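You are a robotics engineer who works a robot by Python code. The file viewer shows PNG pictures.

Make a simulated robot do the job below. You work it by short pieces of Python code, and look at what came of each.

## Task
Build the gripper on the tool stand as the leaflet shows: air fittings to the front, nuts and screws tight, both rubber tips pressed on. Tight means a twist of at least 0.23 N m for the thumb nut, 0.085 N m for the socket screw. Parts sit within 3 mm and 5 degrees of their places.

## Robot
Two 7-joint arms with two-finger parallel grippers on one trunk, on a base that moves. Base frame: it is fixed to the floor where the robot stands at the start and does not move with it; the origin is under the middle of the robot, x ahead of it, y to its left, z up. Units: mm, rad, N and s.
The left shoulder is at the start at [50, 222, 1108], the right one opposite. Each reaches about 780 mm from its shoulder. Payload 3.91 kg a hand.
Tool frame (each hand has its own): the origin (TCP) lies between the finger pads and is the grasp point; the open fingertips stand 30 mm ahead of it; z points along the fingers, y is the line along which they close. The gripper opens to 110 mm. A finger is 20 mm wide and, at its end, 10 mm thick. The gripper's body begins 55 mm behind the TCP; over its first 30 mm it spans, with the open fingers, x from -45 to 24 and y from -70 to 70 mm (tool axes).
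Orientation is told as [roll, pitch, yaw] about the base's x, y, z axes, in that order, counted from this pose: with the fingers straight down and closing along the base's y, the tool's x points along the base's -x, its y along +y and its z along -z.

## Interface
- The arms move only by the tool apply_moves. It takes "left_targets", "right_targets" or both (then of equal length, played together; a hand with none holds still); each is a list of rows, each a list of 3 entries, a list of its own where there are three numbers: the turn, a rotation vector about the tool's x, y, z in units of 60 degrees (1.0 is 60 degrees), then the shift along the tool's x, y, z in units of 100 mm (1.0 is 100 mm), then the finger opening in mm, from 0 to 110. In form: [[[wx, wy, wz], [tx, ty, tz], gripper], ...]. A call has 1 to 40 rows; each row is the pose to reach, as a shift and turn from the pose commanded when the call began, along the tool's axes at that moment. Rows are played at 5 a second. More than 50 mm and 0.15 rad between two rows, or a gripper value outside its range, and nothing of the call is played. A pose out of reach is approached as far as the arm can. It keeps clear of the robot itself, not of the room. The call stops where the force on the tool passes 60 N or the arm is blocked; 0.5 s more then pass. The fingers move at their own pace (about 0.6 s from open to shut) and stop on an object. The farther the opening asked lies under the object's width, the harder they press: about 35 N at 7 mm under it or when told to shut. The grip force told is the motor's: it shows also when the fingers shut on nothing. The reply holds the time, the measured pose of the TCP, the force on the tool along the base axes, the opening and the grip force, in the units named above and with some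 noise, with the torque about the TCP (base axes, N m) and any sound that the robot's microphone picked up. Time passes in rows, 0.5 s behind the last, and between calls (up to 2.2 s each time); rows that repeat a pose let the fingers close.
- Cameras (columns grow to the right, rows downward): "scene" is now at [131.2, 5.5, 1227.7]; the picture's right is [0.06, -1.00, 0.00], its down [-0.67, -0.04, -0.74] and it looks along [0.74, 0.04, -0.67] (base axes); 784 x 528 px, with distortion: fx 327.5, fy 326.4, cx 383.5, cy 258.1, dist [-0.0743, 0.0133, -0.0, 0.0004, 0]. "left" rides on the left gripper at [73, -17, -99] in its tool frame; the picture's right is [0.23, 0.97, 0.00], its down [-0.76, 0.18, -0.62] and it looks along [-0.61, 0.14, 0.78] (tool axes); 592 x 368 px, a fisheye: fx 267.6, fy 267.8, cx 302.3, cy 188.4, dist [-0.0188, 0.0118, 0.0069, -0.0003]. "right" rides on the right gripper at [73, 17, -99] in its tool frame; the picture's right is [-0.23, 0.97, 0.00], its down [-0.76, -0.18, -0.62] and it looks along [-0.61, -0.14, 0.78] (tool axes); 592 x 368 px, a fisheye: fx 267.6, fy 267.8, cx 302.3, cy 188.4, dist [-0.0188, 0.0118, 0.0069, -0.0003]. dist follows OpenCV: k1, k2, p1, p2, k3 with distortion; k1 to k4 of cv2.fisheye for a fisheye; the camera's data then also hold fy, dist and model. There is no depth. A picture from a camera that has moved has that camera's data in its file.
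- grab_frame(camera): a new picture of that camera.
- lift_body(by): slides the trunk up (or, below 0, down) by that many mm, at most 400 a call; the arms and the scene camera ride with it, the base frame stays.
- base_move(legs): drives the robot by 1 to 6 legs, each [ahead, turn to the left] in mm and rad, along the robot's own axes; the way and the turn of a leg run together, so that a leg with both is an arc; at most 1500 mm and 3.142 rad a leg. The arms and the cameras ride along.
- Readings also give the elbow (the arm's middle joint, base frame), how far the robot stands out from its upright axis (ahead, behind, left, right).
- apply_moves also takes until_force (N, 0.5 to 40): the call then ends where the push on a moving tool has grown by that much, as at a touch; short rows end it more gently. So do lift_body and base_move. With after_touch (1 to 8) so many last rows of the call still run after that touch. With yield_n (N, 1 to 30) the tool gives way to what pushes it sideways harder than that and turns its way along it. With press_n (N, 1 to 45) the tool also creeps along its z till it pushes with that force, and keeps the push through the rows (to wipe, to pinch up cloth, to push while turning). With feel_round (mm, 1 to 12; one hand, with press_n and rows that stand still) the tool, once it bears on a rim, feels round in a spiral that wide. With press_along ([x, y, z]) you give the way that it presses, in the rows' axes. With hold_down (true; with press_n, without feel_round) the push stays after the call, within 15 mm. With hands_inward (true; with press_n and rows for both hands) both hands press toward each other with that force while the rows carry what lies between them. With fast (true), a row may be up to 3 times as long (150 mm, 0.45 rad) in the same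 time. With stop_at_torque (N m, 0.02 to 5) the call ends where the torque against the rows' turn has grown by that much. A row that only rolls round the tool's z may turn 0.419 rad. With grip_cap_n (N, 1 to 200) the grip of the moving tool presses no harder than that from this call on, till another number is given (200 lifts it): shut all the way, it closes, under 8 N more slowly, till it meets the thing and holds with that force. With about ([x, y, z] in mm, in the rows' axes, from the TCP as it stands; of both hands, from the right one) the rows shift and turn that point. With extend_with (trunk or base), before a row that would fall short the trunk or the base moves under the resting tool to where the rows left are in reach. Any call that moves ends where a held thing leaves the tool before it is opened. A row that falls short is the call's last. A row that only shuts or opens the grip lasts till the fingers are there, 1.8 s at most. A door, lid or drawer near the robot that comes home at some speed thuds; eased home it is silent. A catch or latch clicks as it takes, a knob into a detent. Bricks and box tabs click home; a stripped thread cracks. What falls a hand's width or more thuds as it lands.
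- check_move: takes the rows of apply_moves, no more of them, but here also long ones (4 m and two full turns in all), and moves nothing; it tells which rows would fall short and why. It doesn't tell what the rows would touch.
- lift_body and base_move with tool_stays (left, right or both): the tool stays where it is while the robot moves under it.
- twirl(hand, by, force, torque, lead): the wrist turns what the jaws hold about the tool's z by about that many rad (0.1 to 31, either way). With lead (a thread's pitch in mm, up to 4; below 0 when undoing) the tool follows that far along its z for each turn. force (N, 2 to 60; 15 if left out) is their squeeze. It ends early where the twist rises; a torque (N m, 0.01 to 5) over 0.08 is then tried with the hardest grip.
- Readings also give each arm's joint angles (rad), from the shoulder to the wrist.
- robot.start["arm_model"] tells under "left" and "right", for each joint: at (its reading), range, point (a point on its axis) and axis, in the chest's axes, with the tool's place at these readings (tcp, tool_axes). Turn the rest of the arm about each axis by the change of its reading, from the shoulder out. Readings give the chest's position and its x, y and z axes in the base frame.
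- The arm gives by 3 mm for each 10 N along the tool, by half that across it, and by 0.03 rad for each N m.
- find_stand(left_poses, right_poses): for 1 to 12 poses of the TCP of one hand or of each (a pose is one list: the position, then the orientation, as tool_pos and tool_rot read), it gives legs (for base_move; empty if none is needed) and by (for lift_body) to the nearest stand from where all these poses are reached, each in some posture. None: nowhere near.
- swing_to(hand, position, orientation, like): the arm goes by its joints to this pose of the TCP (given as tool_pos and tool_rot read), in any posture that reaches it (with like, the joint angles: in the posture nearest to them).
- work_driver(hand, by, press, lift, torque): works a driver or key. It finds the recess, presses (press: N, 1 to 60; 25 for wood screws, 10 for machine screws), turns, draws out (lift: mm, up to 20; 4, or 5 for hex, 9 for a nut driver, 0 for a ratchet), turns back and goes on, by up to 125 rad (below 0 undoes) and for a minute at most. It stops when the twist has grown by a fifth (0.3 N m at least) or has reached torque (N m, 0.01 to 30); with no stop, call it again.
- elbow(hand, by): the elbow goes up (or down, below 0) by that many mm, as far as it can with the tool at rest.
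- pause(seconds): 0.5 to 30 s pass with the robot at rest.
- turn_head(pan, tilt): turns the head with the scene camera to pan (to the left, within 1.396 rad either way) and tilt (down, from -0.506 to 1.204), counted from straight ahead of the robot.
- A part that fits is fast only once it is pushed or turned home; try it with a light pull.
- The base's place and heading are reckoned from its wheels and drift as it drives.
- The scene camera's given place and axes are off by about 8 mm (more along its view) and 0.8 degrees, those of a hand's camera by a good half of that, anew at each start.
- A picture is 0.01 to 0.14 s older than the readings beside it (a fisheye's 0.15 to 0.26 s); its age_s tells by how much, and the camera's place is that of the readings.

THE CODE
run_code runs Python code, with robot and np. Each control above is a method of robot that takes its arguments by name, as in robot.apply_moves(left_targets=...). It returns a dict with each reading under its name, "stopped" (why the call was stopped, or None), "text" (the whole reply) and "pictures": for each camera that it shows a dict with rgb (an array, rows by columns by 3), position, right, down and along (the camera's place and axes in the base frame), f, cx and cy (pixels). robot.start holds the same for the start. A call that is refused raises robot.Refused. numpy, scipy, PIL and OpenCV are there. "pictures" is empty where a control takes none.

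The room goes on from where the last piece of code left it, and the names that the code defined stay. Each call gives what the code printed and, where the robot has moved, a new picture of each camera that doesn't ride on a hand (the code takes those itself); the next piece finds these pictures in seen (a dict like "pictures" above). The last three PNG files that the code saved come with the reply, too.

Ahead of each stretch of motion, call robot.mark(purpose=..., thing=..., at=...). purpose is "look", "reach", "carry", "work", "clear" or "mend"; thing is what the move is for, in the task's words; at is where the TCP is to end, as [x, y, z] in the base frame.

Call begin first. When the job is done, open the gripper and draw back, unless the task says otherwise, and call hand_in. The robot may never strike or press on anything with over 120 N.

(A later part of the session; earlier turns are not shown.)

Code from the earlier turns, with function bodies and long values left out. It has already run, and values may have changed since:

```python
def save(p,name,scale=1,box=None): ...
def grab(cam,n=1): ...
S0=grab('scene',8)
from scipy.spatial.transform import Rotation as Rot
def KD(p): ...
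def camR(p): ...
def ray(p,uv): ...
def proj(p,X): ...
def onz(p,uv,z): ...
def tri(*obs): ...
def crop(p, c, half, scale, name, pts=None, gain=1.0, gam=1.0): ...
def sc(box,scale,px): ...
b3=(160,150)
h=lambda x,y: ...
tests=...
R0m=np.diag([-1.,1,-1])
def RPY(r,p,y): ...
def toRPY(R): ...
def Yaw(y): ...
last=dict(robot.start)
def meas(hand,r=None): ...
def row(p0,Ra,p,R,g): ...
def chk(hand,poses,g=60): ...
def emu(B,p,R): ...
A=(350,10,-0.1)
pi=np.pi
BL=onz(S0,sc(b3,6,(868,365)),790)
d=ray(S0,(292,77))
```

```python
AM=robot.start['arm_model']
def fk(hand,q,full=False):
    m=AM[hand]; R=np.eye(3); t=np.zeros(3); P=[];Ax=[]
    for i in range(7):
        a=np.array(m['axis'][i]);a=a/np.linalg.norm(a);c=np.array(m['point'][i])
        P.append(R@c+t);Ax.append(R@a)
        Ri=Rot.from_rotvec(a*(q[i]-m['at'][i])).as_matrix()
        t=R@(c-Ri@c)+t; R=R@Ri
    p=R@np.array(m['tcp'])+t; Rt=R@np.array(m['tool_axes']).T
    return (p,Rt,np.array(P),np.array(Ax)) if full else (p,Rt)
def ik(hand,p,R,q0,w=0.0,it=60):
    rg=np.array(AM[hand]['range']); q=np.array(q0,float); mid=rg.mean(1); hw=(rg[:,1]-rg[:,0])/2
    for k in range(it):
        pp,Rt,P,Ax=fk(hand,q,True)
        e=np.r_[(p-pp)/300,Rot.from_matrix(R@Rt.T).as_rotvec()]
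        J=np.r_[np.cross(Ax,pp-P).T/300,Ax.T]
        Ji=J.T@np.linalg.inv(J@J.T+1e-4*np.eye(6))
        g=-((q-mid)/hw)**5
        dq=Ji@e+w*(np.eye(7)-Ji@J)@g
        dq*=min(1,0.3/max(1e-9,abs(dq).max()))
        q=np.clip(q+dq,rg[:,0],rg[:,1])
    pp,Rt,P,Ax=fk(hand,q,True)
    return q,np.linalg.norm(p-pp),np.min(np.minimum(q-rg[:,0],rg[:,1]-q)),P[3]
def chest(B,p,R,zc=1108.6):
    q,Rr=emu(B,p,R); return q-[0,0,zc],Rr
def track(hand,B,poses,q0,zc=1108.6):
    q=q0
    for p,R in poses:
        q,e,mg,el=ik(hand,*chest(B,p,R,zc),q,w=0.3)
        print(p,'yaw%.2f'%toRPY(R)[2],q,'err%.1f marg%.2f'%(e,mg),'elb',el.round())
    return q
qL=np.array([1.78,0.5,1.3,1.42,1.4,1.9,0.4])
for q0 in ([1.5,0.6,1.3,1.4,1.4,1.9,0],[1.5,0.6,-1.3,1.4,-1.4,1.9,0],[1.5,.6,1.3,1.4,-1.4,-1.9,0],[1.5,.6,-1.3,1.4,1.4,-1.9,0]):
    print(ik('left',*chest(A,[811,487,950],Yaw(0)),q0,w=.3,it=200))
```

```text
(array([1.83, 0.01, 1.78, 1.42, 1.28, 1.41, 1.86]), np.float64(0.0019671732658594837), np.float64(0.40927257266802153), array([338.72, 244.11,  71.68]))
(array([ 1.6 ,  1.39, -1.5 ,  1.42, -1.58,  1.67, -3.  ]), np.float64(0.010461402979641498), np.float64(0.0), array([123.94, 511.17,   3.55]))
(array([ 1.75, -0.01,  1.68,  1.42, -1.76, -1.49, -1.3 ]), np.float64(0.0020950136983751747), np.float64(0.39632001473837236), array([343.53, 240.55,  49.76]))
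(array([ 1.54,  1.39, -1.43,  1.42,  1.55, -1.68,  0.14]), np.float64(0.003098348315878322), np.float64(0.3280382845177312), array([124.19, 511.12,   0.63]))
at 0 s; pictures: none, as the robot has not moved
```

```python
qL=[1.54,1.39,-1.43,1.42,1.55,-1.68,0.14]
for s in (1,-1):
    y=s*pi/2
    P=[([811,487,950],Yaw(y+.13)),([811,487,822],Yaw(y+.13)),([811,487,950],Yaw(y+.13)),([673,56,950],Yaw(y+.03)),([673,56,880],Yaw(y+.03)),([642,349,950],Yaw(0)),([642,349,822],Yaw(0)),([670,137,950],Yaw(0)),([670,137,900],Yaw(0)),([900,380,950],Yaw(0)),([982,322,822],Yaw(0)),([800,380,950],Yaw(0)),([675,-25,1030],Yaw(0)),([675,-25,900],Yaw(0))]
    track('left',A,P,qL);print()
qR=np.array(AM['right']['at'])
for y in (0,-pi/2,-pi):
    P=[([735,-437,980],Yaw(y/2)),([735,-437,850],Yaw(y)),([735,-437,1000],Yaw(y)),([673,56,1000],Yaw(y+pi/2)),([673,56,920],Yaw(y+pi/2))]
    track('right',A,P,qR);print()
```

```text
[811, 487, 950] yaw1.70 [ 1.54  1.39 -1.43  1.42  1.55 -1.68  1.84] err0.0 marg0.33 elb [124. 511.   1.]
[811, 487, 822] yaw1.70 [ 1.06  1.34 -1.26  1.37  1.5  -1.37  1.82] err0.0 marg0.64 elb [129. 507. -37.]
[811, 487, 950] yaw1.70 [ 1.52  1.39 -1.4   1.42  1.54 -1.68  1.84] err0.0 marg0.32 elb [124. 511.  -1.]
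[673, 56, 950] yaw1.60 [ 2.4   0.32 -2.29  2.19  2.14 -0.89  3.  ] err0.0 marg0.00 elb [253. 301. 204.]
[673, 56, 880] yaw1.60 [ 2.41  0.01 -2.57  2.18  2.24 -0.49  2.99] err0.5 marg0.00 elb [261. 214. 210.]
[642, 349, 950] yaw0.00 [ 1.09  1.8  -1.01  2.38  1.71 -1.56  0.71] err0.0 marg0.13 elb [ 10. 516.  33.]
[642, 349, 822] yaw0.00 [ 0.6   1.71 -1.08  2.32  1.32 -1.15  0.8 ] err0.0 marg0.19 elb [ 44. 519.  25.]
[670, 137, 950] yaw0.00 [ 1.79  0.89 -1.68  2.34  1.72 -1.52  1.54] err0.0 marg0.17 elb [248. 441.  43.]
[670, 137, 900] yaw0.00 [ 1.61  0.89 -1.69  2.35  1.53 -1.49  1.55] err0.0 marg0.17 elb [253. 441.   5.]
[900, 380, 950] yaw0.00 [ 1.65  1.01 -1.59  1.22  1.59 -1.63  0.31] err0.0 marg0.38 elb [225. 463.  13.]
[982, 322, 822] yaw0.00 [ 1.33  0.51 -1.31  0.52  1.34 -1.46  0.09] err0.0 marg0.48 elb [312. 351. -60.]
[800, 380, 950] yaw0.00 [ 1.58  1.33 -1.48  1.74  1.59 -1.67  0.5 ] err0.0 marg0.34 elb [139. 507.   3.]
[675, -25, 1030] yaw0.00 [ 1.99  0.28 -1.61  1.9   1.98 -1.52  1.7 ] err0.0 marg0.49 elb [316. 286. 118.]
[675, -25, 900] yaw0.00 [ 1.67  0.27 -1.72  1.97  1.61 -1.42  1.79] err0.0 marg0.54 elb [341. 283.  25.]

[811, 487, 950] yaw-1.44 [ 1.54  1.39 -1.43  1.42  1.55 -1.68 -1.3 ] err0.0 marg0.33 elb [124. 511.   1.]
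[811, 487, 822] yaw-1.44 [ 1.07  1.34 -1.27  1.37  1.5  -1.37 -1.32] err0.0 marg0.64 elb [129. 508. -37.]
[811, 487, 950] yaw-1.44 [ 1.52  1.39 -1.41  1.42  1.54 -1.68 -1.3 ] err0.0 marg0.32 elb [124. 511.  -1.]
[673, 56, 950] yaw-1.54 [ 1.81  0.57 -1.69  2.19  1.74 -1.46  0.16] err0.0 marg0.33 elb [305. 365.  59.]
[673, 56, 880] yaw-1.54 [ 1.59  0.56 -1.74  2.18  1.5  -1.43  0.19] err0.0 marg0.33 elb [313. 364.   2.]
[642, 349, 950] yaw0.00 [ 0.92  1.83 -0.87  2.38  1.73 -1.5   0.71] err0.0 marg0.13 elb [  9. 514.  47.]
[642, 349, 822] yaw0.00 [ 0.52  1.72 -1.    2.32  1.33 -1.14  0.8 ] err0.0 marg0.19 elb [ 46. 519.  29.]
[670, 137, 950] yaw0.00 [ 1.79  0.89 -1.68  2.34  1.72 -1.52  1.54] err0.0 marg0.17 elb [248. 441.  43.]
[670, 137, 900] yaw0.00 [ 1.61  0.89 -1.69  2.35  1.53 -1.49  1.55] err0.0 marg0.17 elb [253. 441.   5.]
[900, 380, 950] yaw0.00 [ 1.65  1.01 -1.59  1.22  1.59 -1.63  0.31] err0.0 marg0.38 elb [225. 463.  13.]
[982, 322, 822] yaw0.00 [ 1.33  0.51 -1.31  0.52  1.34 -1.46  0.09] err0.0 marg0.48 elb [312. 351. -60.]
[800, 380, 950] yaw0.00 [ 1.58  1.33 -1.48  1.74  1.59 -1.67  0.5 ] err0.0 marg0.34 elb [139. 507.   3.]
[675, -25, 1030] yaw0.00 [ 1.99  0.28 -1.61  1.9   1.98 -1.52  1.7 ] err0.0 marg0.49 elb [316. 286. 118.]
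[675, -25, 900] yaw0.00 [ 1.67  0.27 -1.72  1.97  1.61 -1.42  1.79] err0.0 marg0.54 elb [341. 283.  25.]

[735, -437, 980] yaw0.00 [ 1.76  1.26 -1.61  1.66 -1.5   1.71 -2.84] err0.0 marg0.16 elb [ 158. -500.   20.]
[735, -437, 850] yaw0.00 [ 1.36  1.26 -1.53  1.66 -1.65  1.42 -2.84] err0.0 marg0.16 elb [ 158. -499.  -22.]
[735, -437, 1000] yaw0.00 [ 1.83  1.25 -1.63  1.64 -1.47  1.75 -2.84] err0.0 marg0.16 elb [ 159. -498.   28.]
[673, 56, 1000] yaw1.57 [ 1.78  0.02 -1.5   1.73 -1.35  1.61 -3.  ] err0.0 marg0.00 elb [ 341. -209.   65.]
[673, 56, 920] yaw1.57 [ 1.68  0.02 -1.66  1.77 -1.48  1.46 -3.  ] err0.0 marg0.00 elb [ 346. -208.   31.]

[735, -437, 980] yaw-0.79 [ 1.78  1.26 -1.63  1.66 -1.49  1.7  -2.05] err0.0 marg0.30 elb [ 157. -500.   22.]
[735, -437, 850] yaw-1.57 [ 1.32  1.26 -1.49  1.66 -1.66  1.43 -1.27] err0.0 marg0.58 elb [ 158. -499.  -26.]
[735, -437, 1000] yaw-1.57 [ 1.86  1.25 -1.67  1.64 -1.47  1.74 -1.27] err0.0 marg0.27 elb [ 159. -498.   31.]
[673, 56, 1000] yaw0.00 [ 1.98  0.02 -1.67  1.73 -1.18  1.42 -1.58] err0.0 marg0.42 elb [ 324. -208.  117.]
[673, 56, 920] yaw0.00 [ 1.77  0.01 -1.74  1.77 -1.4   1.37 -1.51] err0.0 marg0.41 elb [ 342. -204.   56.]

[735, -437, 980] yaw-1.57 [ 1.79  1.26 -1.64  1.66 -1.49  1.7  -1.27] err0.0 marg0.31 elb [ 157. -500.   22.]
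[735, -437, 850] yaw-3.14 [ 1.32  1.26 -1.49  1.65 -1.66  1.43  0.3 ] err0.0 marg0.58 elb [ 158. -499.  -25.]
[735, -437, 1000] yaw-3.14 [ 1.86  1.25 -1.67  1.64 -1.47  1.74  0.3 ] err0.0 marg0.27 elb [ 159. -498.   31.]
[673, 56, 1000] yaw-1.57 [ 1.99  0.02 -1.68  1.73 -1.17  1.41 -0.01] err0.0 marg0.42 elb [ 323. -208.  120.]
[673, 56, 920] yaw-1.57 [ 1.78  0.01 -1.74  1.77 -1.4   1.36  0.06] err0.0 marg0.41 elb [ 342. -204.   57.]
at 0 s; pictures: none, as the robot has not moved
```

```python
A=(342,0,-0.2)
LOG=[]   # (readings)
def upd(r,show=True):
    global last
    last=r; LOG.append({k:v for k,v in r.items() if k!='pictures'})
    if show: print(r['text'])
    return r
def smooth(way,vmax=42,wmax=0.13,ease=True,blend=40):
    # way: list of (p,R,g); returns a list of poses along a corner-rounded path
    P=[np.array(w[0],float) for w in way]; Rs=[w[1] for w in way]; G=[float(w[2]) for w in way]
    cost=[max(np.linalg.norm(P[i+1]-P[i])/vmax,np.linalg.norm(Rot.from_matrix(Rs[i].T@Rs[i+1]).as_rotvec())/wmax,1e-3) for i in range(len(P)-1)]
    T=np.r_[0,np.cumsum(cost)]
    def lin(t):
        t=min(max(t,0),T[-1]); i=min(np.searchsorted(T,t,side='right')-1,len(P)-2); a=(t-T[i])/cost[i]
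        return P[i]+(P[i+1]-P[i])*a, Rs[i]@Rot.from_rotvec(a*Rot.from_matrix(Rs[i].T@Rs[i+1]).as_rotvec()).as_matrix(), G[i]+(G[i+1]-G[i])*a
    def at(t):
        for i in range(1,len(P)-1):
            b=min(blend/vmax,cost[i-1]/2,cost[i]/2)
            if abs(t-T[i])<b:
                u=(t-T[i]+b)/(2*b); a0=lin(T[i]-b);a1=lin(T[i]+b)
                p=(1-u)**2*a0[0]+2*u*(1-u)*P[i]+u*u*a1[0]
                l=lin(t); return p,l[1],l[2]
        return lin(t)
    return at,T[-1]
def timing(Tt,n=None):
    # eased steps, none above 1
    if n is None: n=int(np.ceil(Tt+1.5))
    n=max(n,2)
    v=np.ones(n); v[0]=0.5; v[-1]=0.3
    if n>3: v[-2]=0.7
    s=np.cumsum(v); return s/s[-1]*Tt
def mkrows(hand,way,n=None,start=None,**kw):
    p0,Ra=start if start is not None else meas(hand)
    g0=GR[hand]
    at,Tt=smooth([(p0,Ra,g0)]+list(way),**kw)
    return [row(p0,Ra,*at(t)) for t in timing(Tt,n)]
GR={'left':110.,'right':110.}
pL,RL=emu(A,[811,487,990],Yaw(-pi/2+.13)); pR,RR=emu(A,[735,-437,1030],Yaw(-pi/2))
q,e,mg,el=ik('left',pL-[0,0,1108.6],RL,[1.6,1.39,-1.45,1.42,1.55,-1.68,-1.3],w=.3); print(pL,toRPY(RL),q,e,mg,el)
robot.mark(purpose='reach',thing='blue adapter plate',at=pL.tolist())
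r=upd(robot.swing_to(hand='left',position=pL.tolist(),orientation=toRPY(RL).tolist(),like=q.tolist()))
rows=mkrows('right',[(pR,RR,110)]); print(len(rows),robot.check_move(right_targets=rows)['text'])
robot.mark(purpose='reach',thing='gripper body',at=pR.tolist())
r=upd(robot.apply_moves(right_targets=rows))
S1=grab('scene',8); L1=grab('left',6); R1=grab('right',6)
save(S1,'s.png',7,(285,65,485,220)); save(L1,'l.png',2); save(R1,'r.png',2)
```

```text
[362.9  570.47 990.  ] [ 0.    0.   -1.24] [ 1.55  1.51 -1.3   1.4   1.53 -1.81 -1.36] 0.005085910738539495 0.19835337210620052 [ 87.01 518.16   4.28]
clock: 4.4
left_tool_pos: [362.8, 570.1, 989.7]
left_tool_rot: [0.002, -0.003, -1.242]
left_wrist_force: [-0.1, -0.4, 0.3]
left_wrist_torque: [-0.04, -0.01, 0.03]
left_gripper_width: 110.2
left_finger_force: 0.1
left_joint angles: [1.045, 1.497, -0.778, 1.405, 1.489, -1.827, -1.361]
left_elbow: [86.1, 517.4, 1109.4]
right_tool_pos: [458.7, -65.2, 1089.3]
right_tool_rot: [-0.002, -0.002, 0.002]
right_wrist_force: [0.6, 0.7, -0.6]
right_wrist_torque: [0.02, -0.05, -0.04]
right_gripper_width: 110.0
right_finger_force: 0.1
right_joint angles: [1.773, 0.337, -1.302, 1.431, -1.417, 1.927, -1.993]
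right_elbow: [330.4, -301.5, 1176.6]
trunk travel left (down, up): [-350.0, 132.0]
robot x, y, heading: [-1.8, 2.1, 0.005]
stands out: [504.0, 293.0, 661.0, 371.0]
chest position: [0.4, -0.7, 1113.1]
chest axes: [[1.0, 0.0, 0.0], [0.0, 1.0, 0.0], [0.0, 0.0, 1.0]]
head pan, tilt: [0.059, 0.735]
13 every row is in reach
clock: 7.5
left_tool_pos: [362.7, 569.9, 989.6]
left_tool_rot: [0.003, -0.003, -1.242]
left_wrist_force: [0.2, 0.5, -0.1]
left_wrist_torque: [0.04, -0.01, 0.02]
left_gripper_width: 110.2
left_finger_force: 0.1
left_joint angles: [1.04, 1.501, -0.78, 1.407, 1.492, -1.819, -1.36]
left_elbow: [89.6, 517.9, 1110.8]
right_tool_pos: [472.2, -350.8, 1030.4]
right_tool_rot: [-0.001, 0.006, -1.378]
right_wrist_force: [0.2, 0.5, -0.7]
right_wrist_torque: [-0.01, -0.01, 0.0]
right_gripper_width: 110.0
right_finger_force: 0.0
right_joint angles: [1.838, 1.03, -1.604, 1.508, -1.44, 1.775, -1.272]
right_elbow: [215.0, -468.1, 1159.9]
right joints allow a turn about the tool's z of: [4.189, -1.745]
trunk travel left (down, up): [-356.0, 127.0]
robot x, y, heading: [-1.8, 2.1, 0.005]
stands out: [543.0, 293.0, 661.0, 527.0]
chest position: [0.2, -0.6, 1115.4]
chest axes: [[1.0, 0.0, 0.0], [0.0, 1.0, 0.0], [0.0, 0.0, 1.0]]
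head pan, tilt: [0.059, 0.735]
at 7 s; pictures: scene, s.png, l.png, r.png
```

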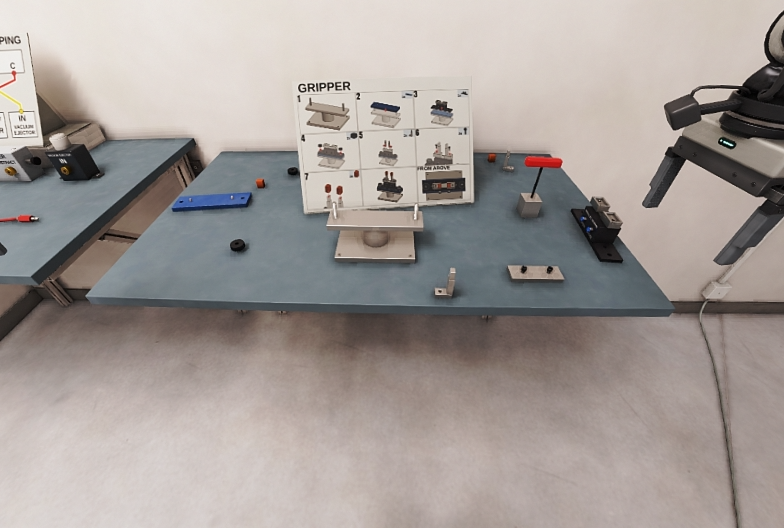

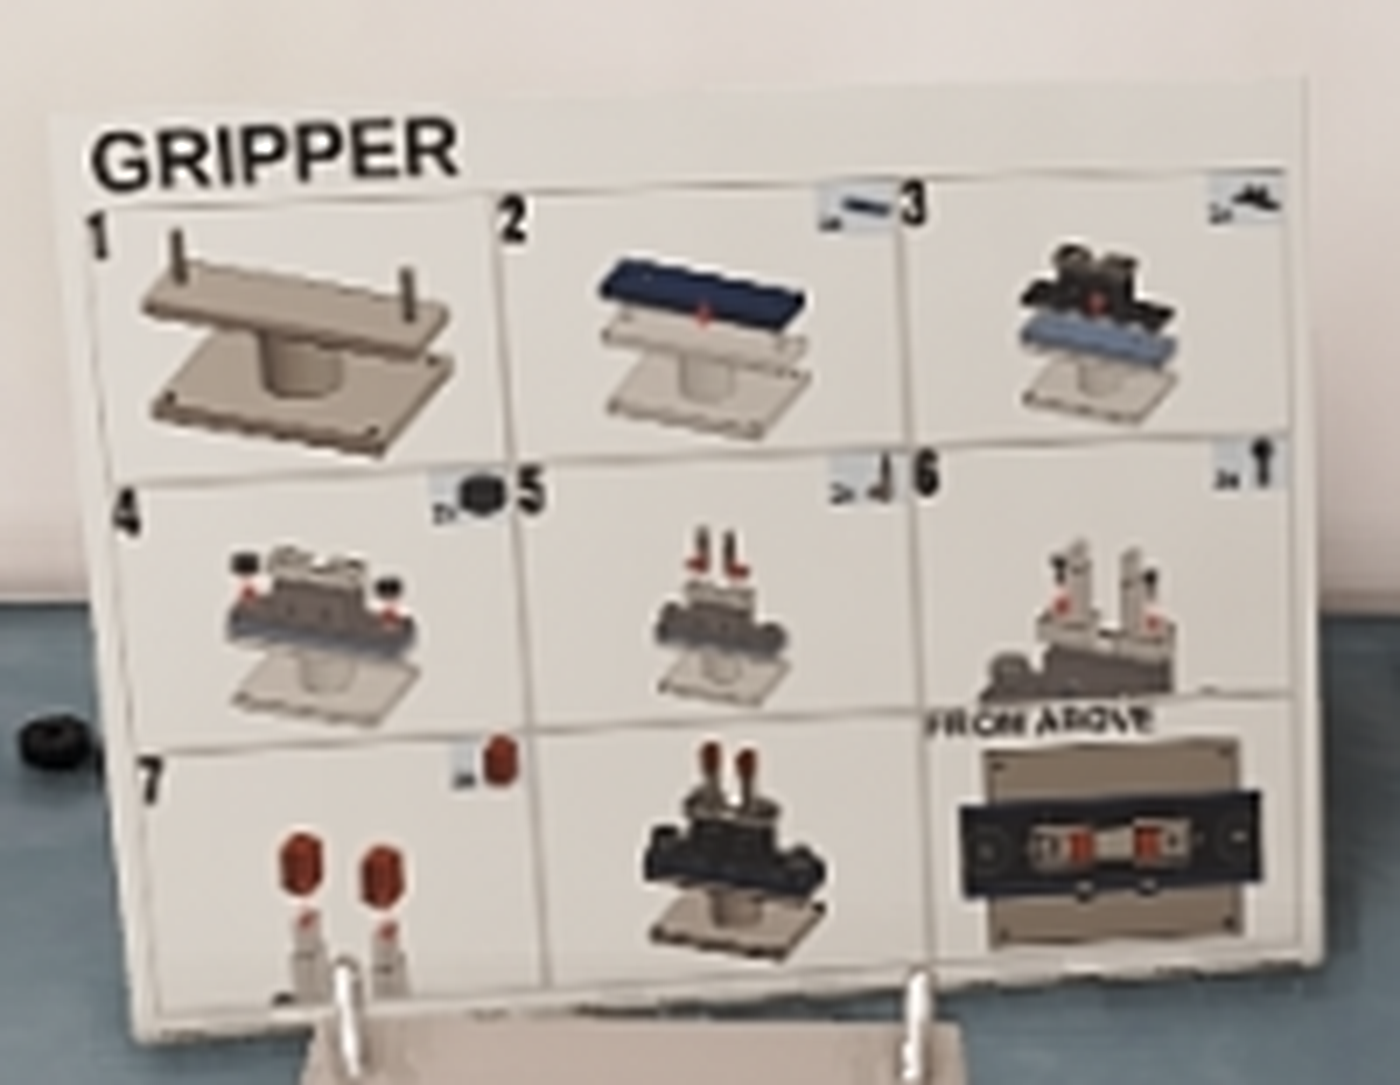

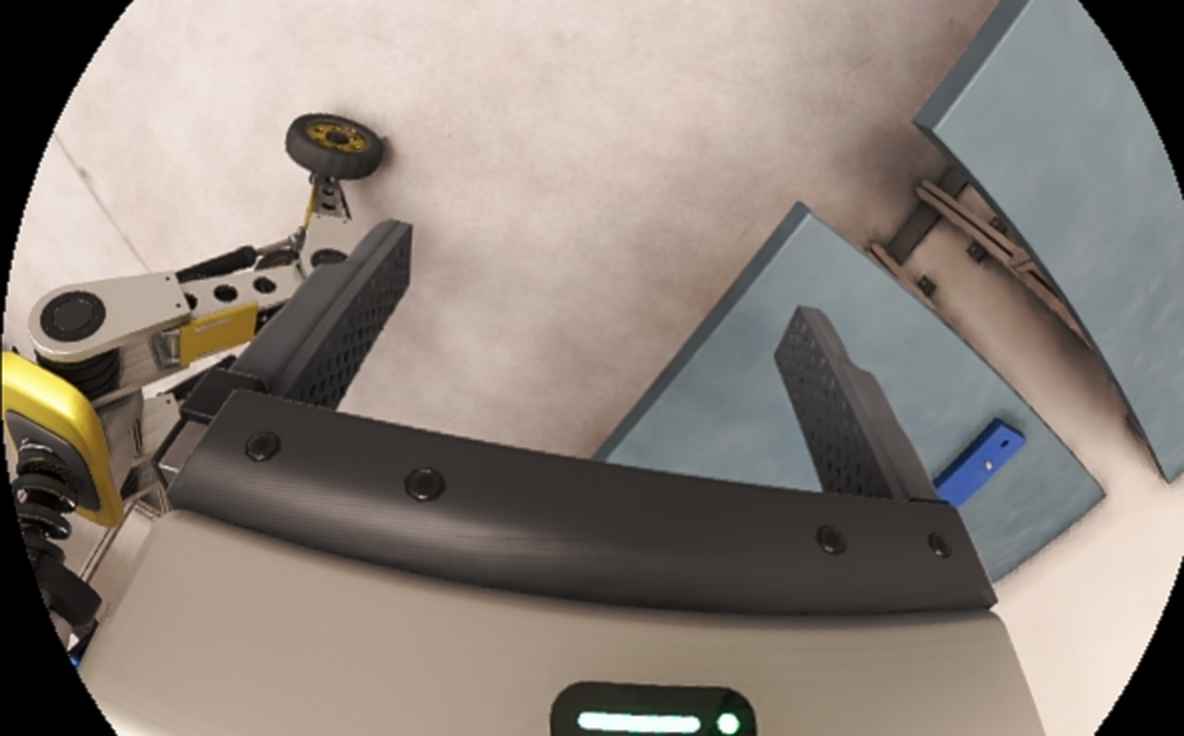

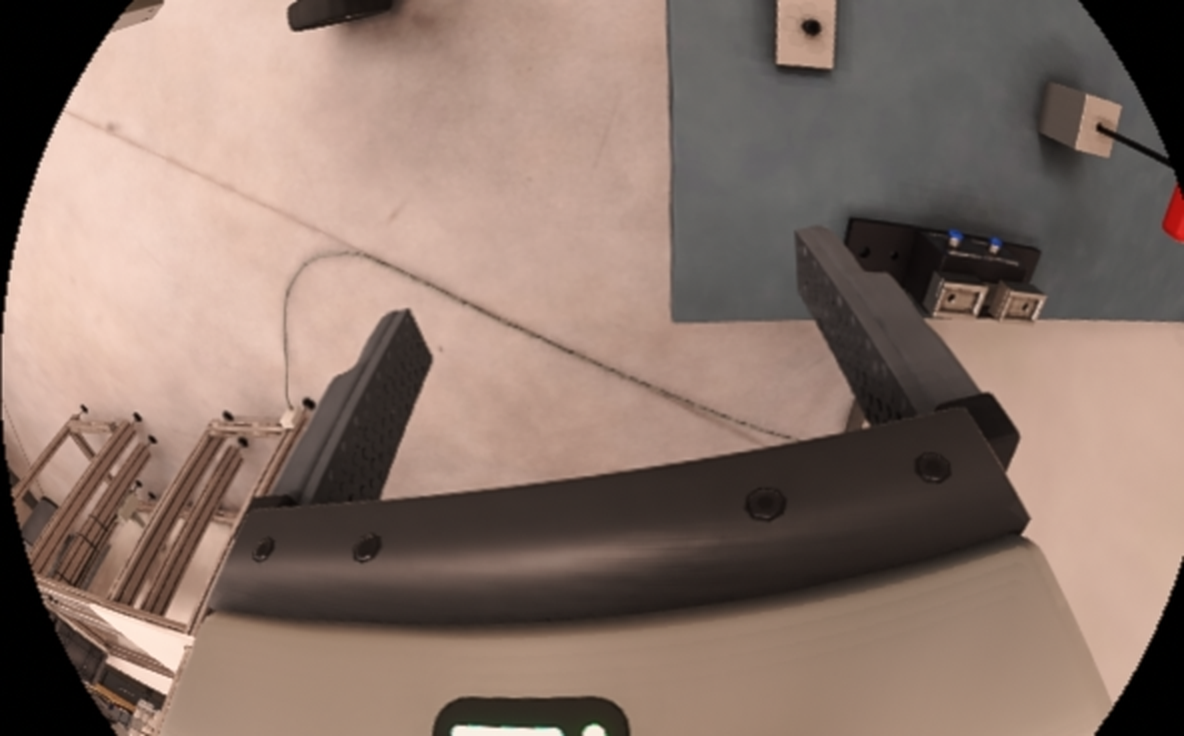

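```python
def ony(p,uv,y):
    d=ray(p,uv); o=p['position']; return o+d*(y-o[1])/d[1]
for name,uv in [('hip centre',(72,314)),('hip front',(75,358)),('chest bottom rear',(10,352)),('chest bottom mid',(75,385)),('chest corner',(105,430)),('chest front',(122,515)),('thigh front',(185,365)),('knee',(330,258)),('wheel',(338,137))]:
    print(name,[ony(L1,h(*uv),y).round() for y in (100,140,200)])
save(L1,'l.png',5,(0,40,220,300))
```

```text
hip centre [array([-142.,  100.,  699.]), array([-107.,  140.,  728.]), array([-55., 200., 772.])]
hip front [array([-85., 100., 753.]), array([-54., 140., 778.]), array([ -9., 200., 816.])]
chest bottom rear [array([-166.,  100.,  796.]), array([-130.,  140.,  818.]), array([-75., 200., 851.])]
chest bottom mid [array([-56., 100., 785.]), array([-28., 140., 808.]), array([ 14., 200., 842.])]
chest corner [array([ 16., 100., 815.]), array([ 39., 140., 835.]), array([ 74., 200., 866.])]
chest front [array([ 92., 100., 891.]), array([109., 140., 906.]), array([135., 200., 928.])]
thigh front [array([ 47., 100., 679.]), array([ 67., 140., 710.]), array([ 98., 200., 756.])]
knee [array([112., 100., 340.]), array([127., 140., 396.]), array([151., 200., 480.])]
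wheel [array([-108.,  100., -129.]), array([-76., 140., -38.]), array([-28., 200.,  99.])]
at 7 s; pictures: l.png
```

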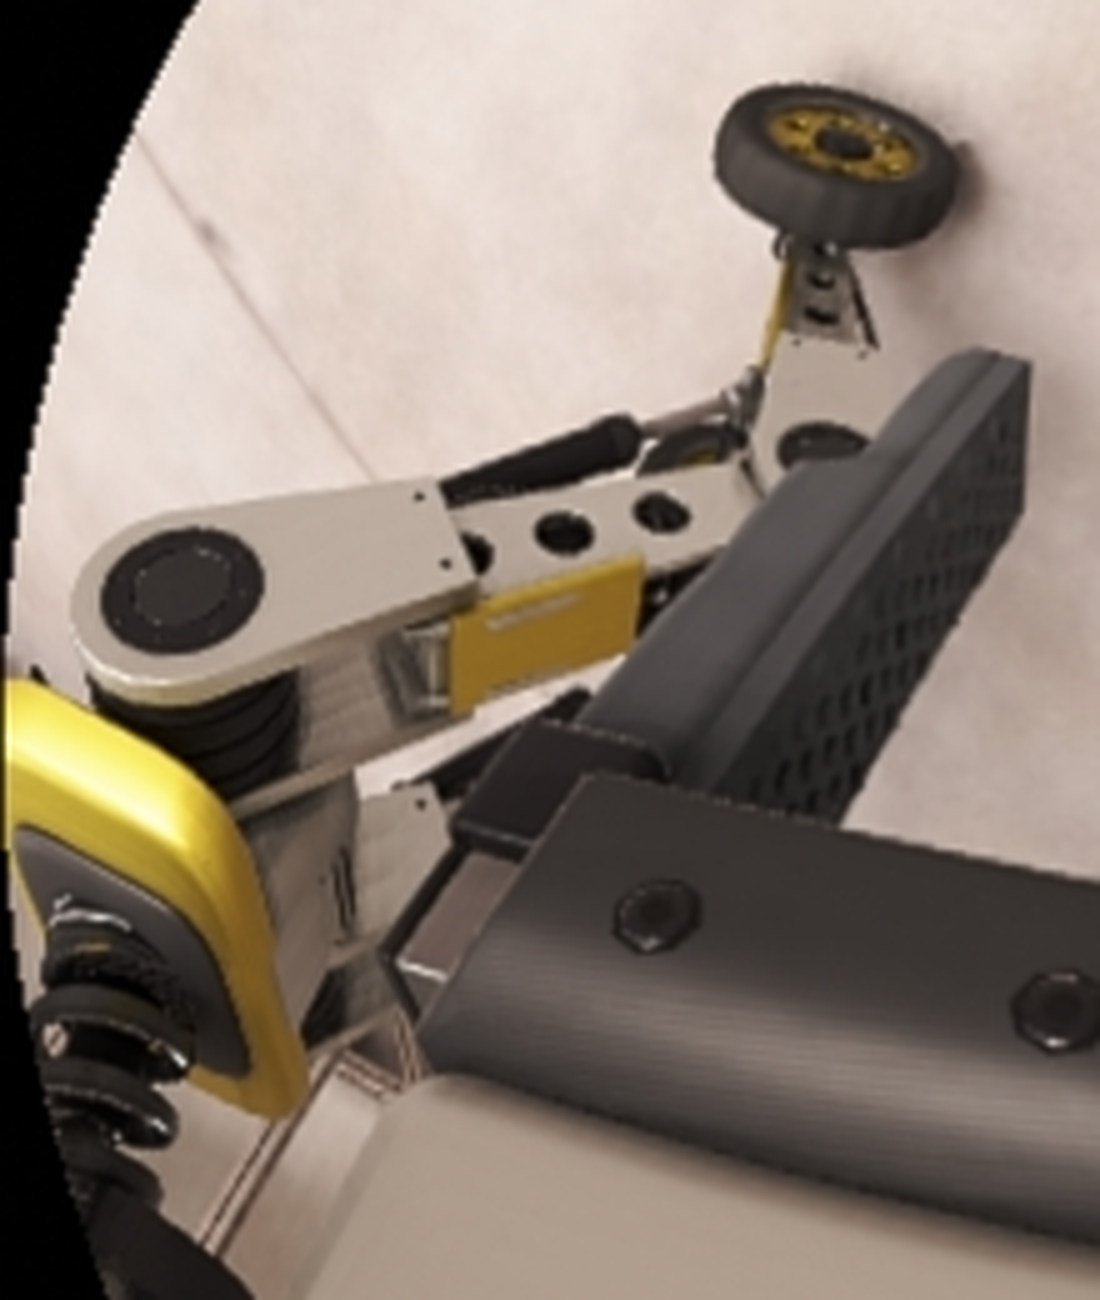

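```python
robot.mark(purpose='reach',thing='blue adapter plate',at=[811,487,990])
r=upd(robot.base_move(legs=[[200,0.08],[143,-0.285]]))
r=upd(robot.turn_head(pan=0.25,tilt=0.85))
S2=grab('scene',8); L2=grab('left',6); R2=grab('right',6)
save(S2,'s.png',2); save(L2,'l.png',2); save(R2,'r.png',2)
```

```text
clock: 10.4
left_tool_pos: [812.0, 481.5, 989.2]
left_tool_rot: [0.001, -0.002, -1.453]
left_wrist_force: [0.9, 0.7, -0.5]
left_wrist_torque: [-0.03, 0.0, 0.01]
left_gripper_width: 110.2
left_finger_force: 0.1
left_joint angles: [1.037, 1.503, -0.78, 1.408, 1.494, -1.817, -1.358]
left_elbow: [535.3, 487.9, 1111.6]
right_tool_pos: [727.1, -442.8, 1031.3]
right_tool_rot: [-0.002, 0.003, -1.586]
right_wrist_force: [0.5, -0.3, 0.8]
right_wrist_torque: [0.02, 0.02, -0.01]
right_gripper_width: 110.0
right_finger_force: 0.0
right_joint angles: [1.84, 1.03, -1.604, 1.508, -1.44, 1.775, -1.276]
right_elbow: [453.9, -503.9, 1158.6]
trunk travel left (down, up): [-358.0, 125.0]
robot x, y, heading: [340.8, 0.8, -0.214]
stands out: [543.0, 293.0, 661.0, 527.0]
chest position: [338.7, -0.7, 1116.0]
chest axes: [[0.9779, -0.209, 0.0002], [0.209, 0.9779, 0.0], [-0.0002, 0.0001, 1.0]]
head pan, tilt: [0.059, 0.735]
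clock: 11.5
left_tool_pos: [812.7, 482.2, 990.3]
left_tool_rot: [0.001, -0.002, -1.453]
left_wrist_force: [0.4, -0.4, -0.1]
left_wrist_torque: [-0.02, 0.0, 0.0]
left_gripper_width: 110.2
left_finger_force: 0.1
left_joint angles: [1.037, 1.503, -0.78, 1.408, 1.494, -1.817, -1.358]
left_elbow: [533.7, 487.6, 1110.5]
right_tool_pos: [727.5, -442.9, 1031.3]
right_tool_rot: [-0.002, 0.003, -1.586]
right_wrist_force: [-0.2, -0.1, 0.0]
right_wrist_torque: [-0.03, -0.01, 0.02]
right_gripper_width: 110.0
right_finger_force: 0.0
right_joint angles: [1.84, 1.03, -1.604, 1.508, -1.44, 1.775, -1.276]
right_elbow: [453.9, -503.9, 1158.6]
trunk travel left (down, up): [-358.0, 125.0]
robot x, y, heading: [341.2, 0.8, -0.214]
stands out: [543.0, 293.0, 661.0, 527.0]
chest position: [338.5, 0.4, 1115.4]
chest axes: [[0.9779, -0.2093, 0.0], [0.2093, 0.9779, 0.0], [0.0, 0.0, 1.0]]
head pan, tilt: [0.25, 0.848]
at 12 s; pictures: scene, s.png, l.png, r.png
```

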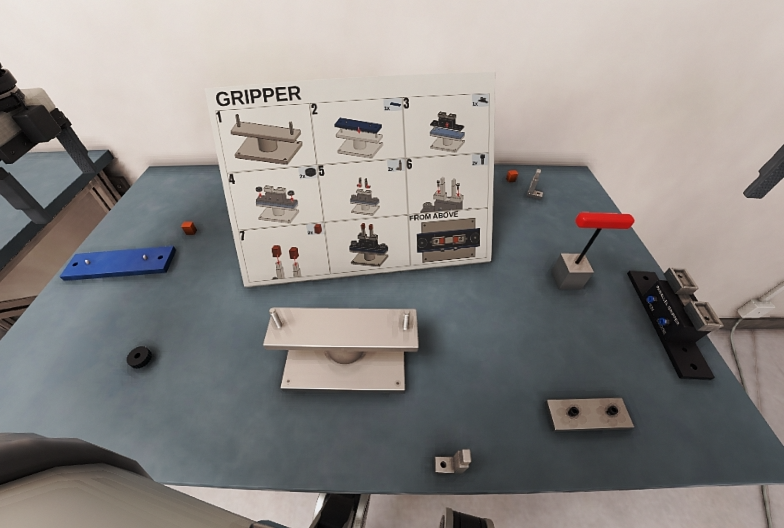

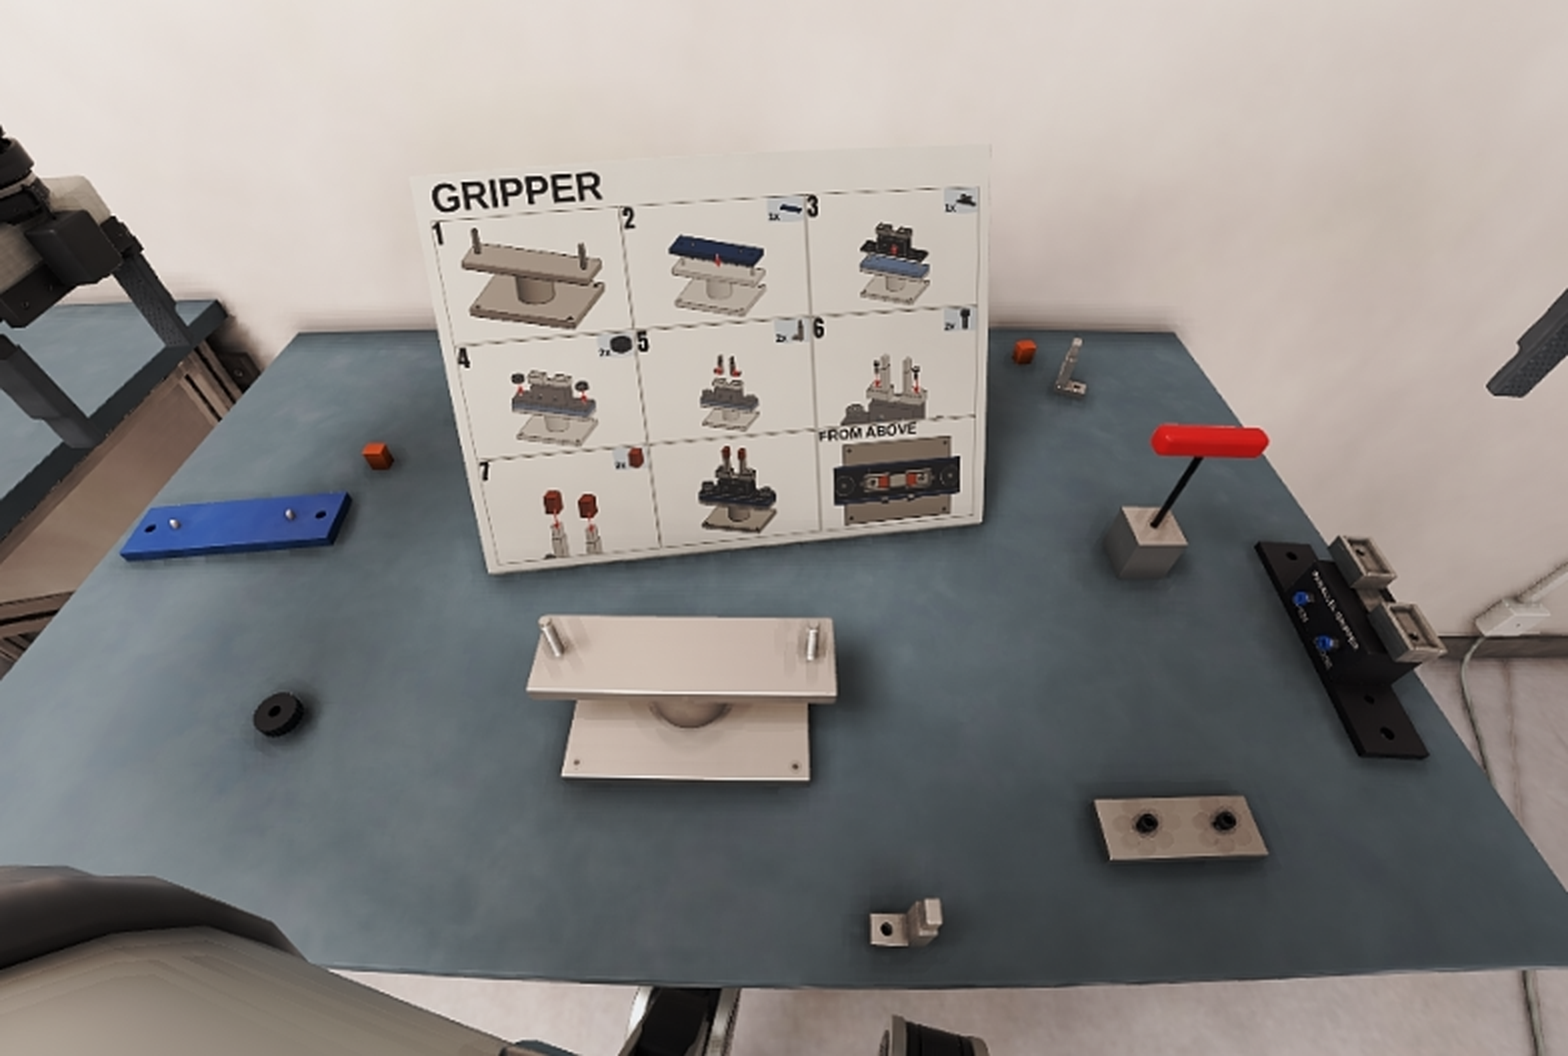

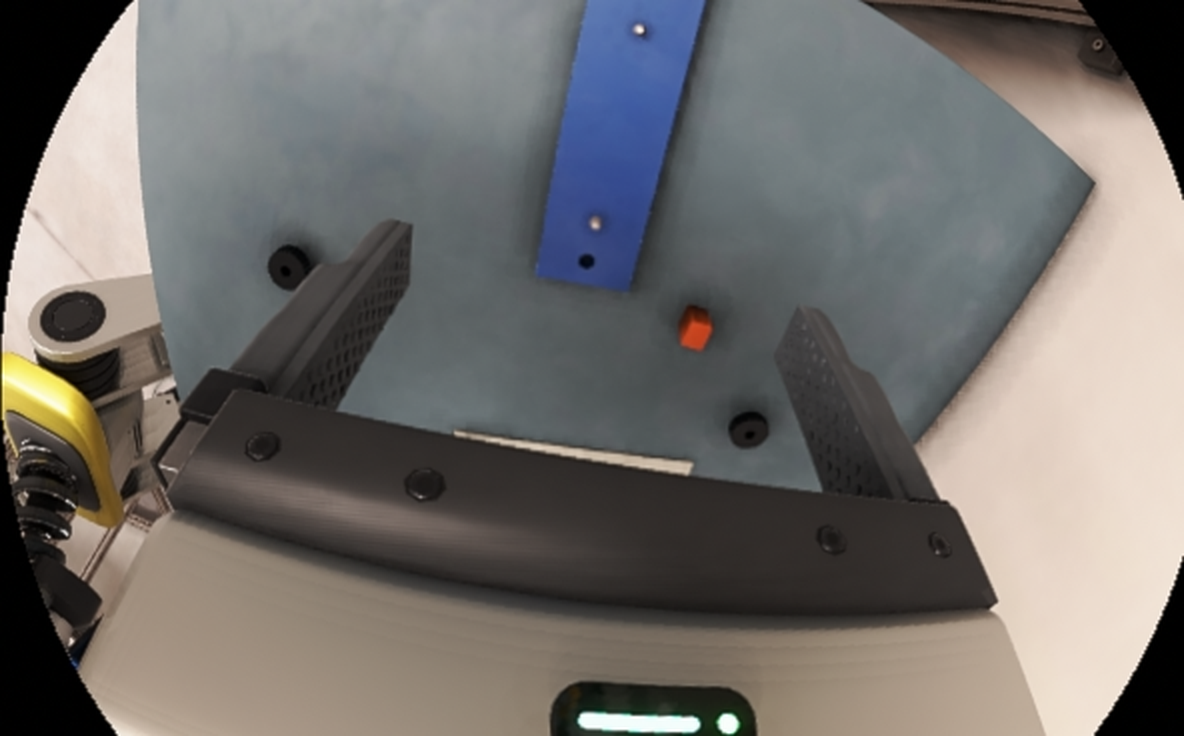

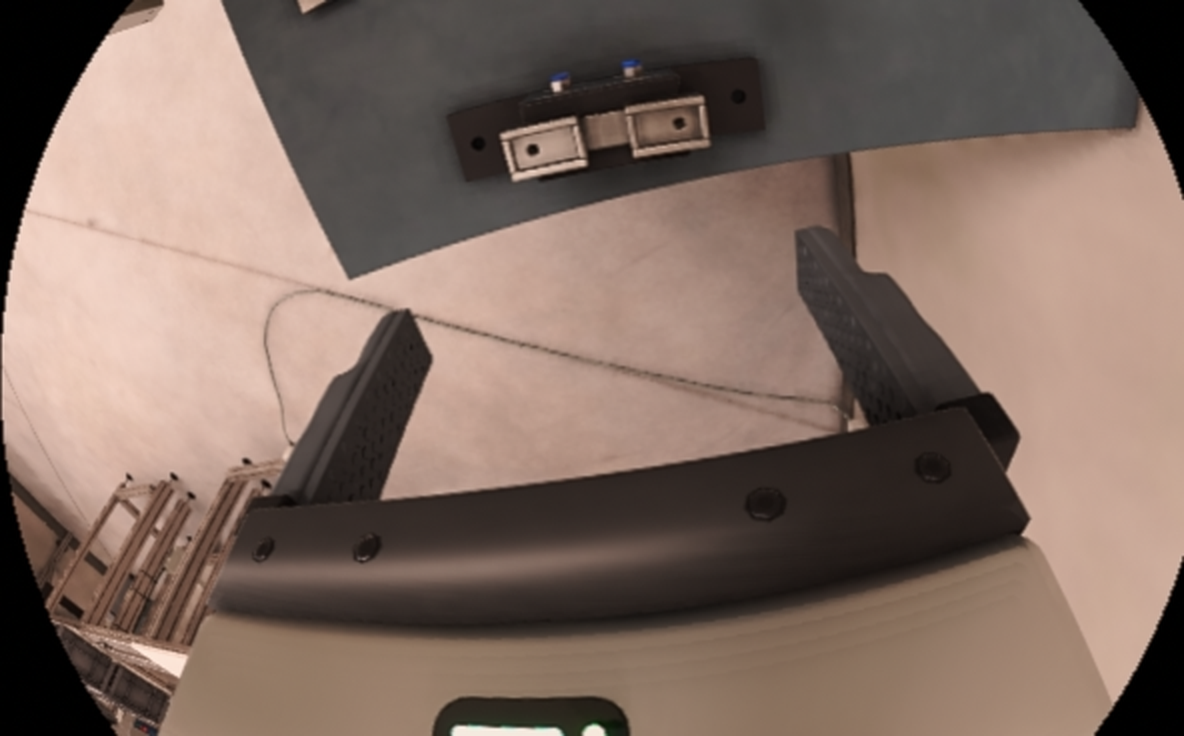

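```python
save(S2,'s.png',5,(215,85,500,290))
crop(S2,(345,345),(95,55),8,'a.png')
crop(R2,(302,65),(90,45),8,'b.png',gam=0.6)
```

```text
at 12 s; pictures: s.png, a.png, b.png
```

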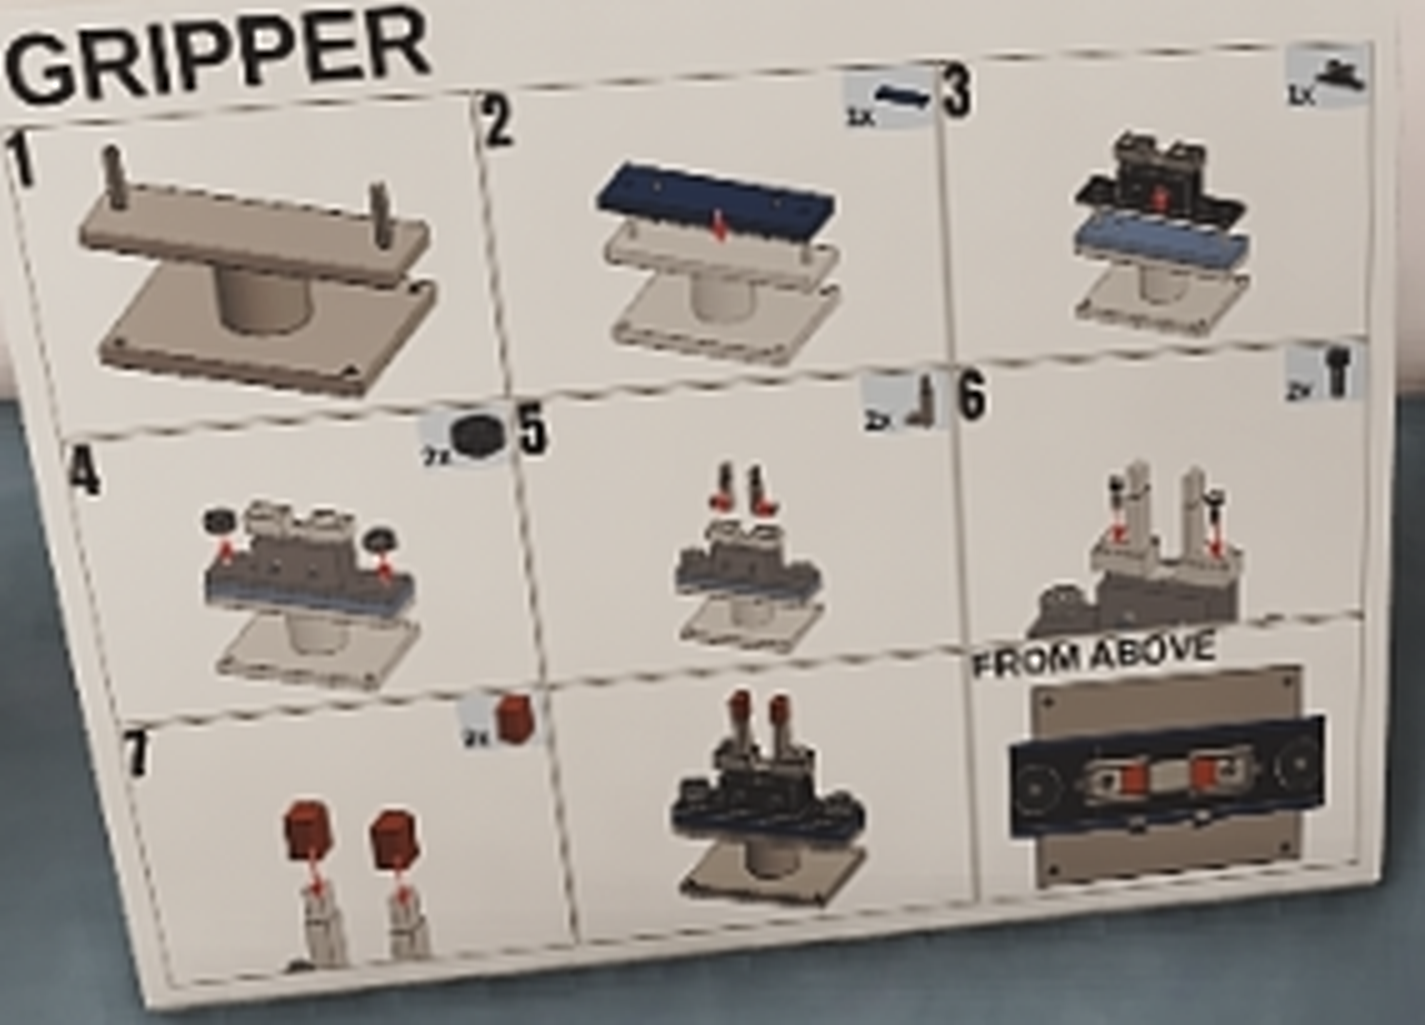

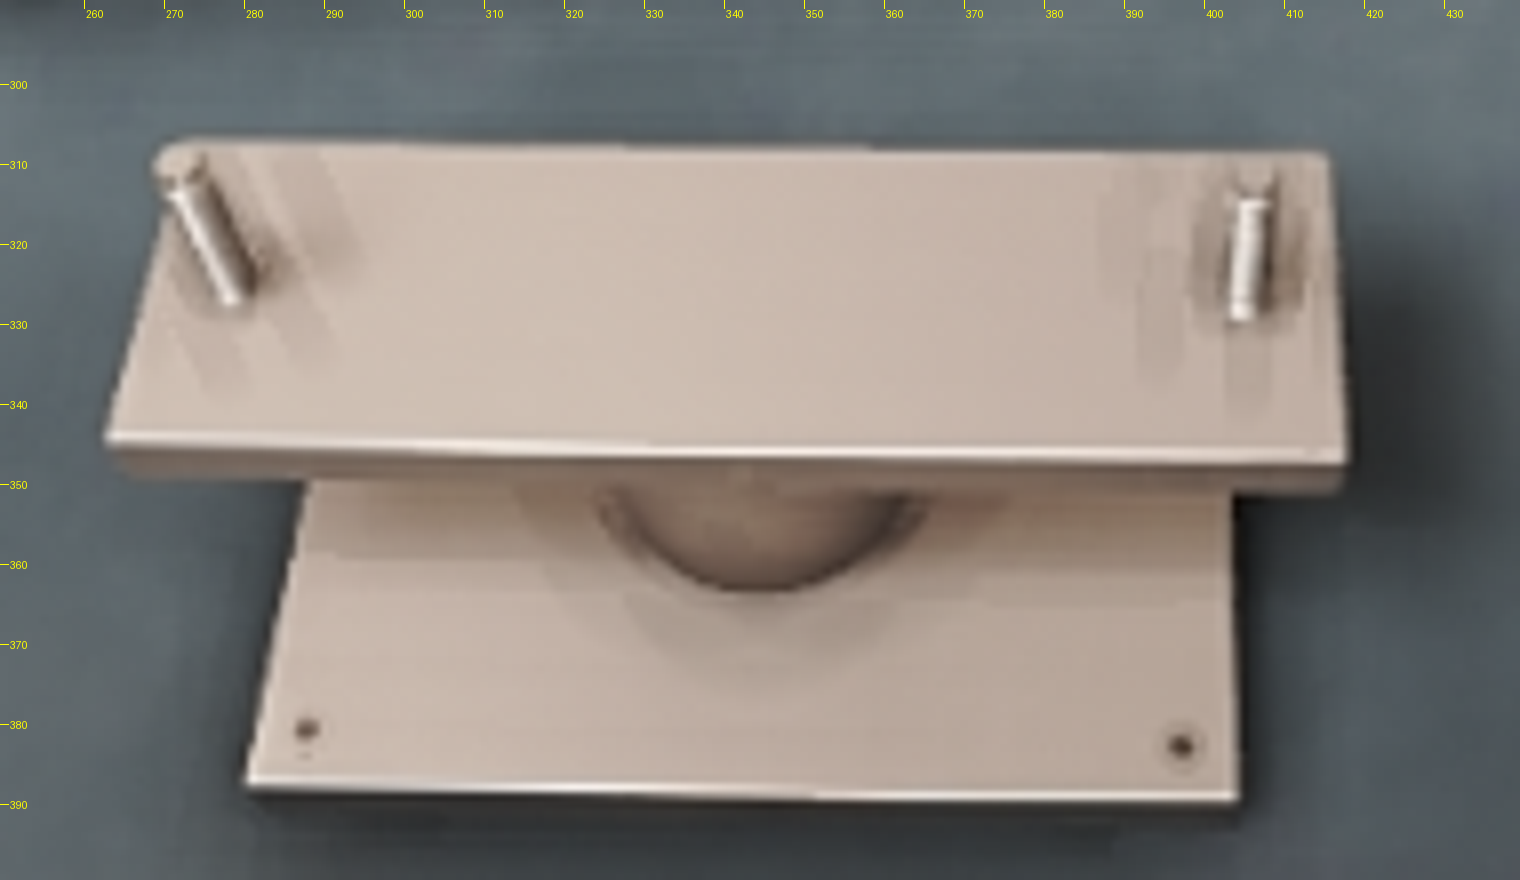

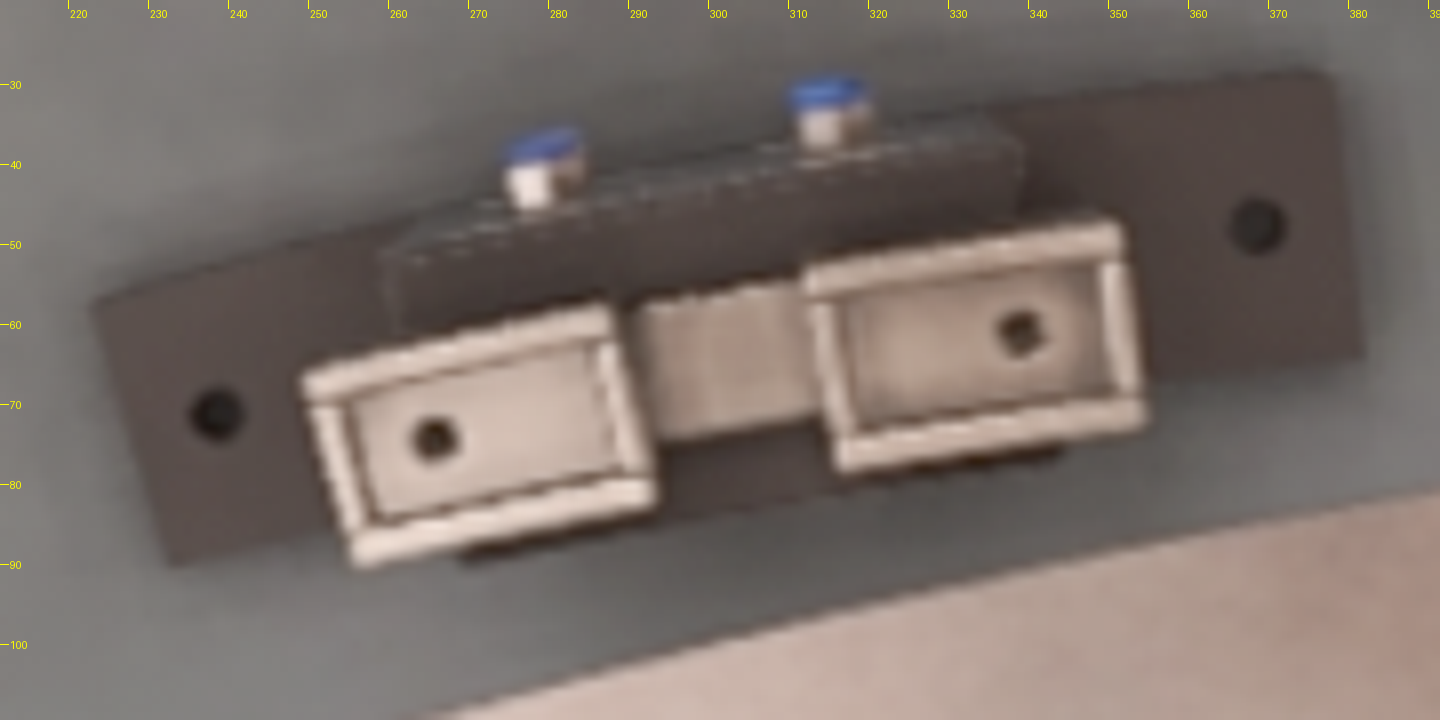

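```python
crop(S2,(130,295),(85,85),7,'a.png',gam=0.7)
crop(S2,(580,340),(155,140),5,'b.png',gam=0.7)
crop(L2,(265,120),(135,120),5,'c.png',gam=0.7)
```

```text
at 12 s; pictures: a.png, b.png, c.png
```

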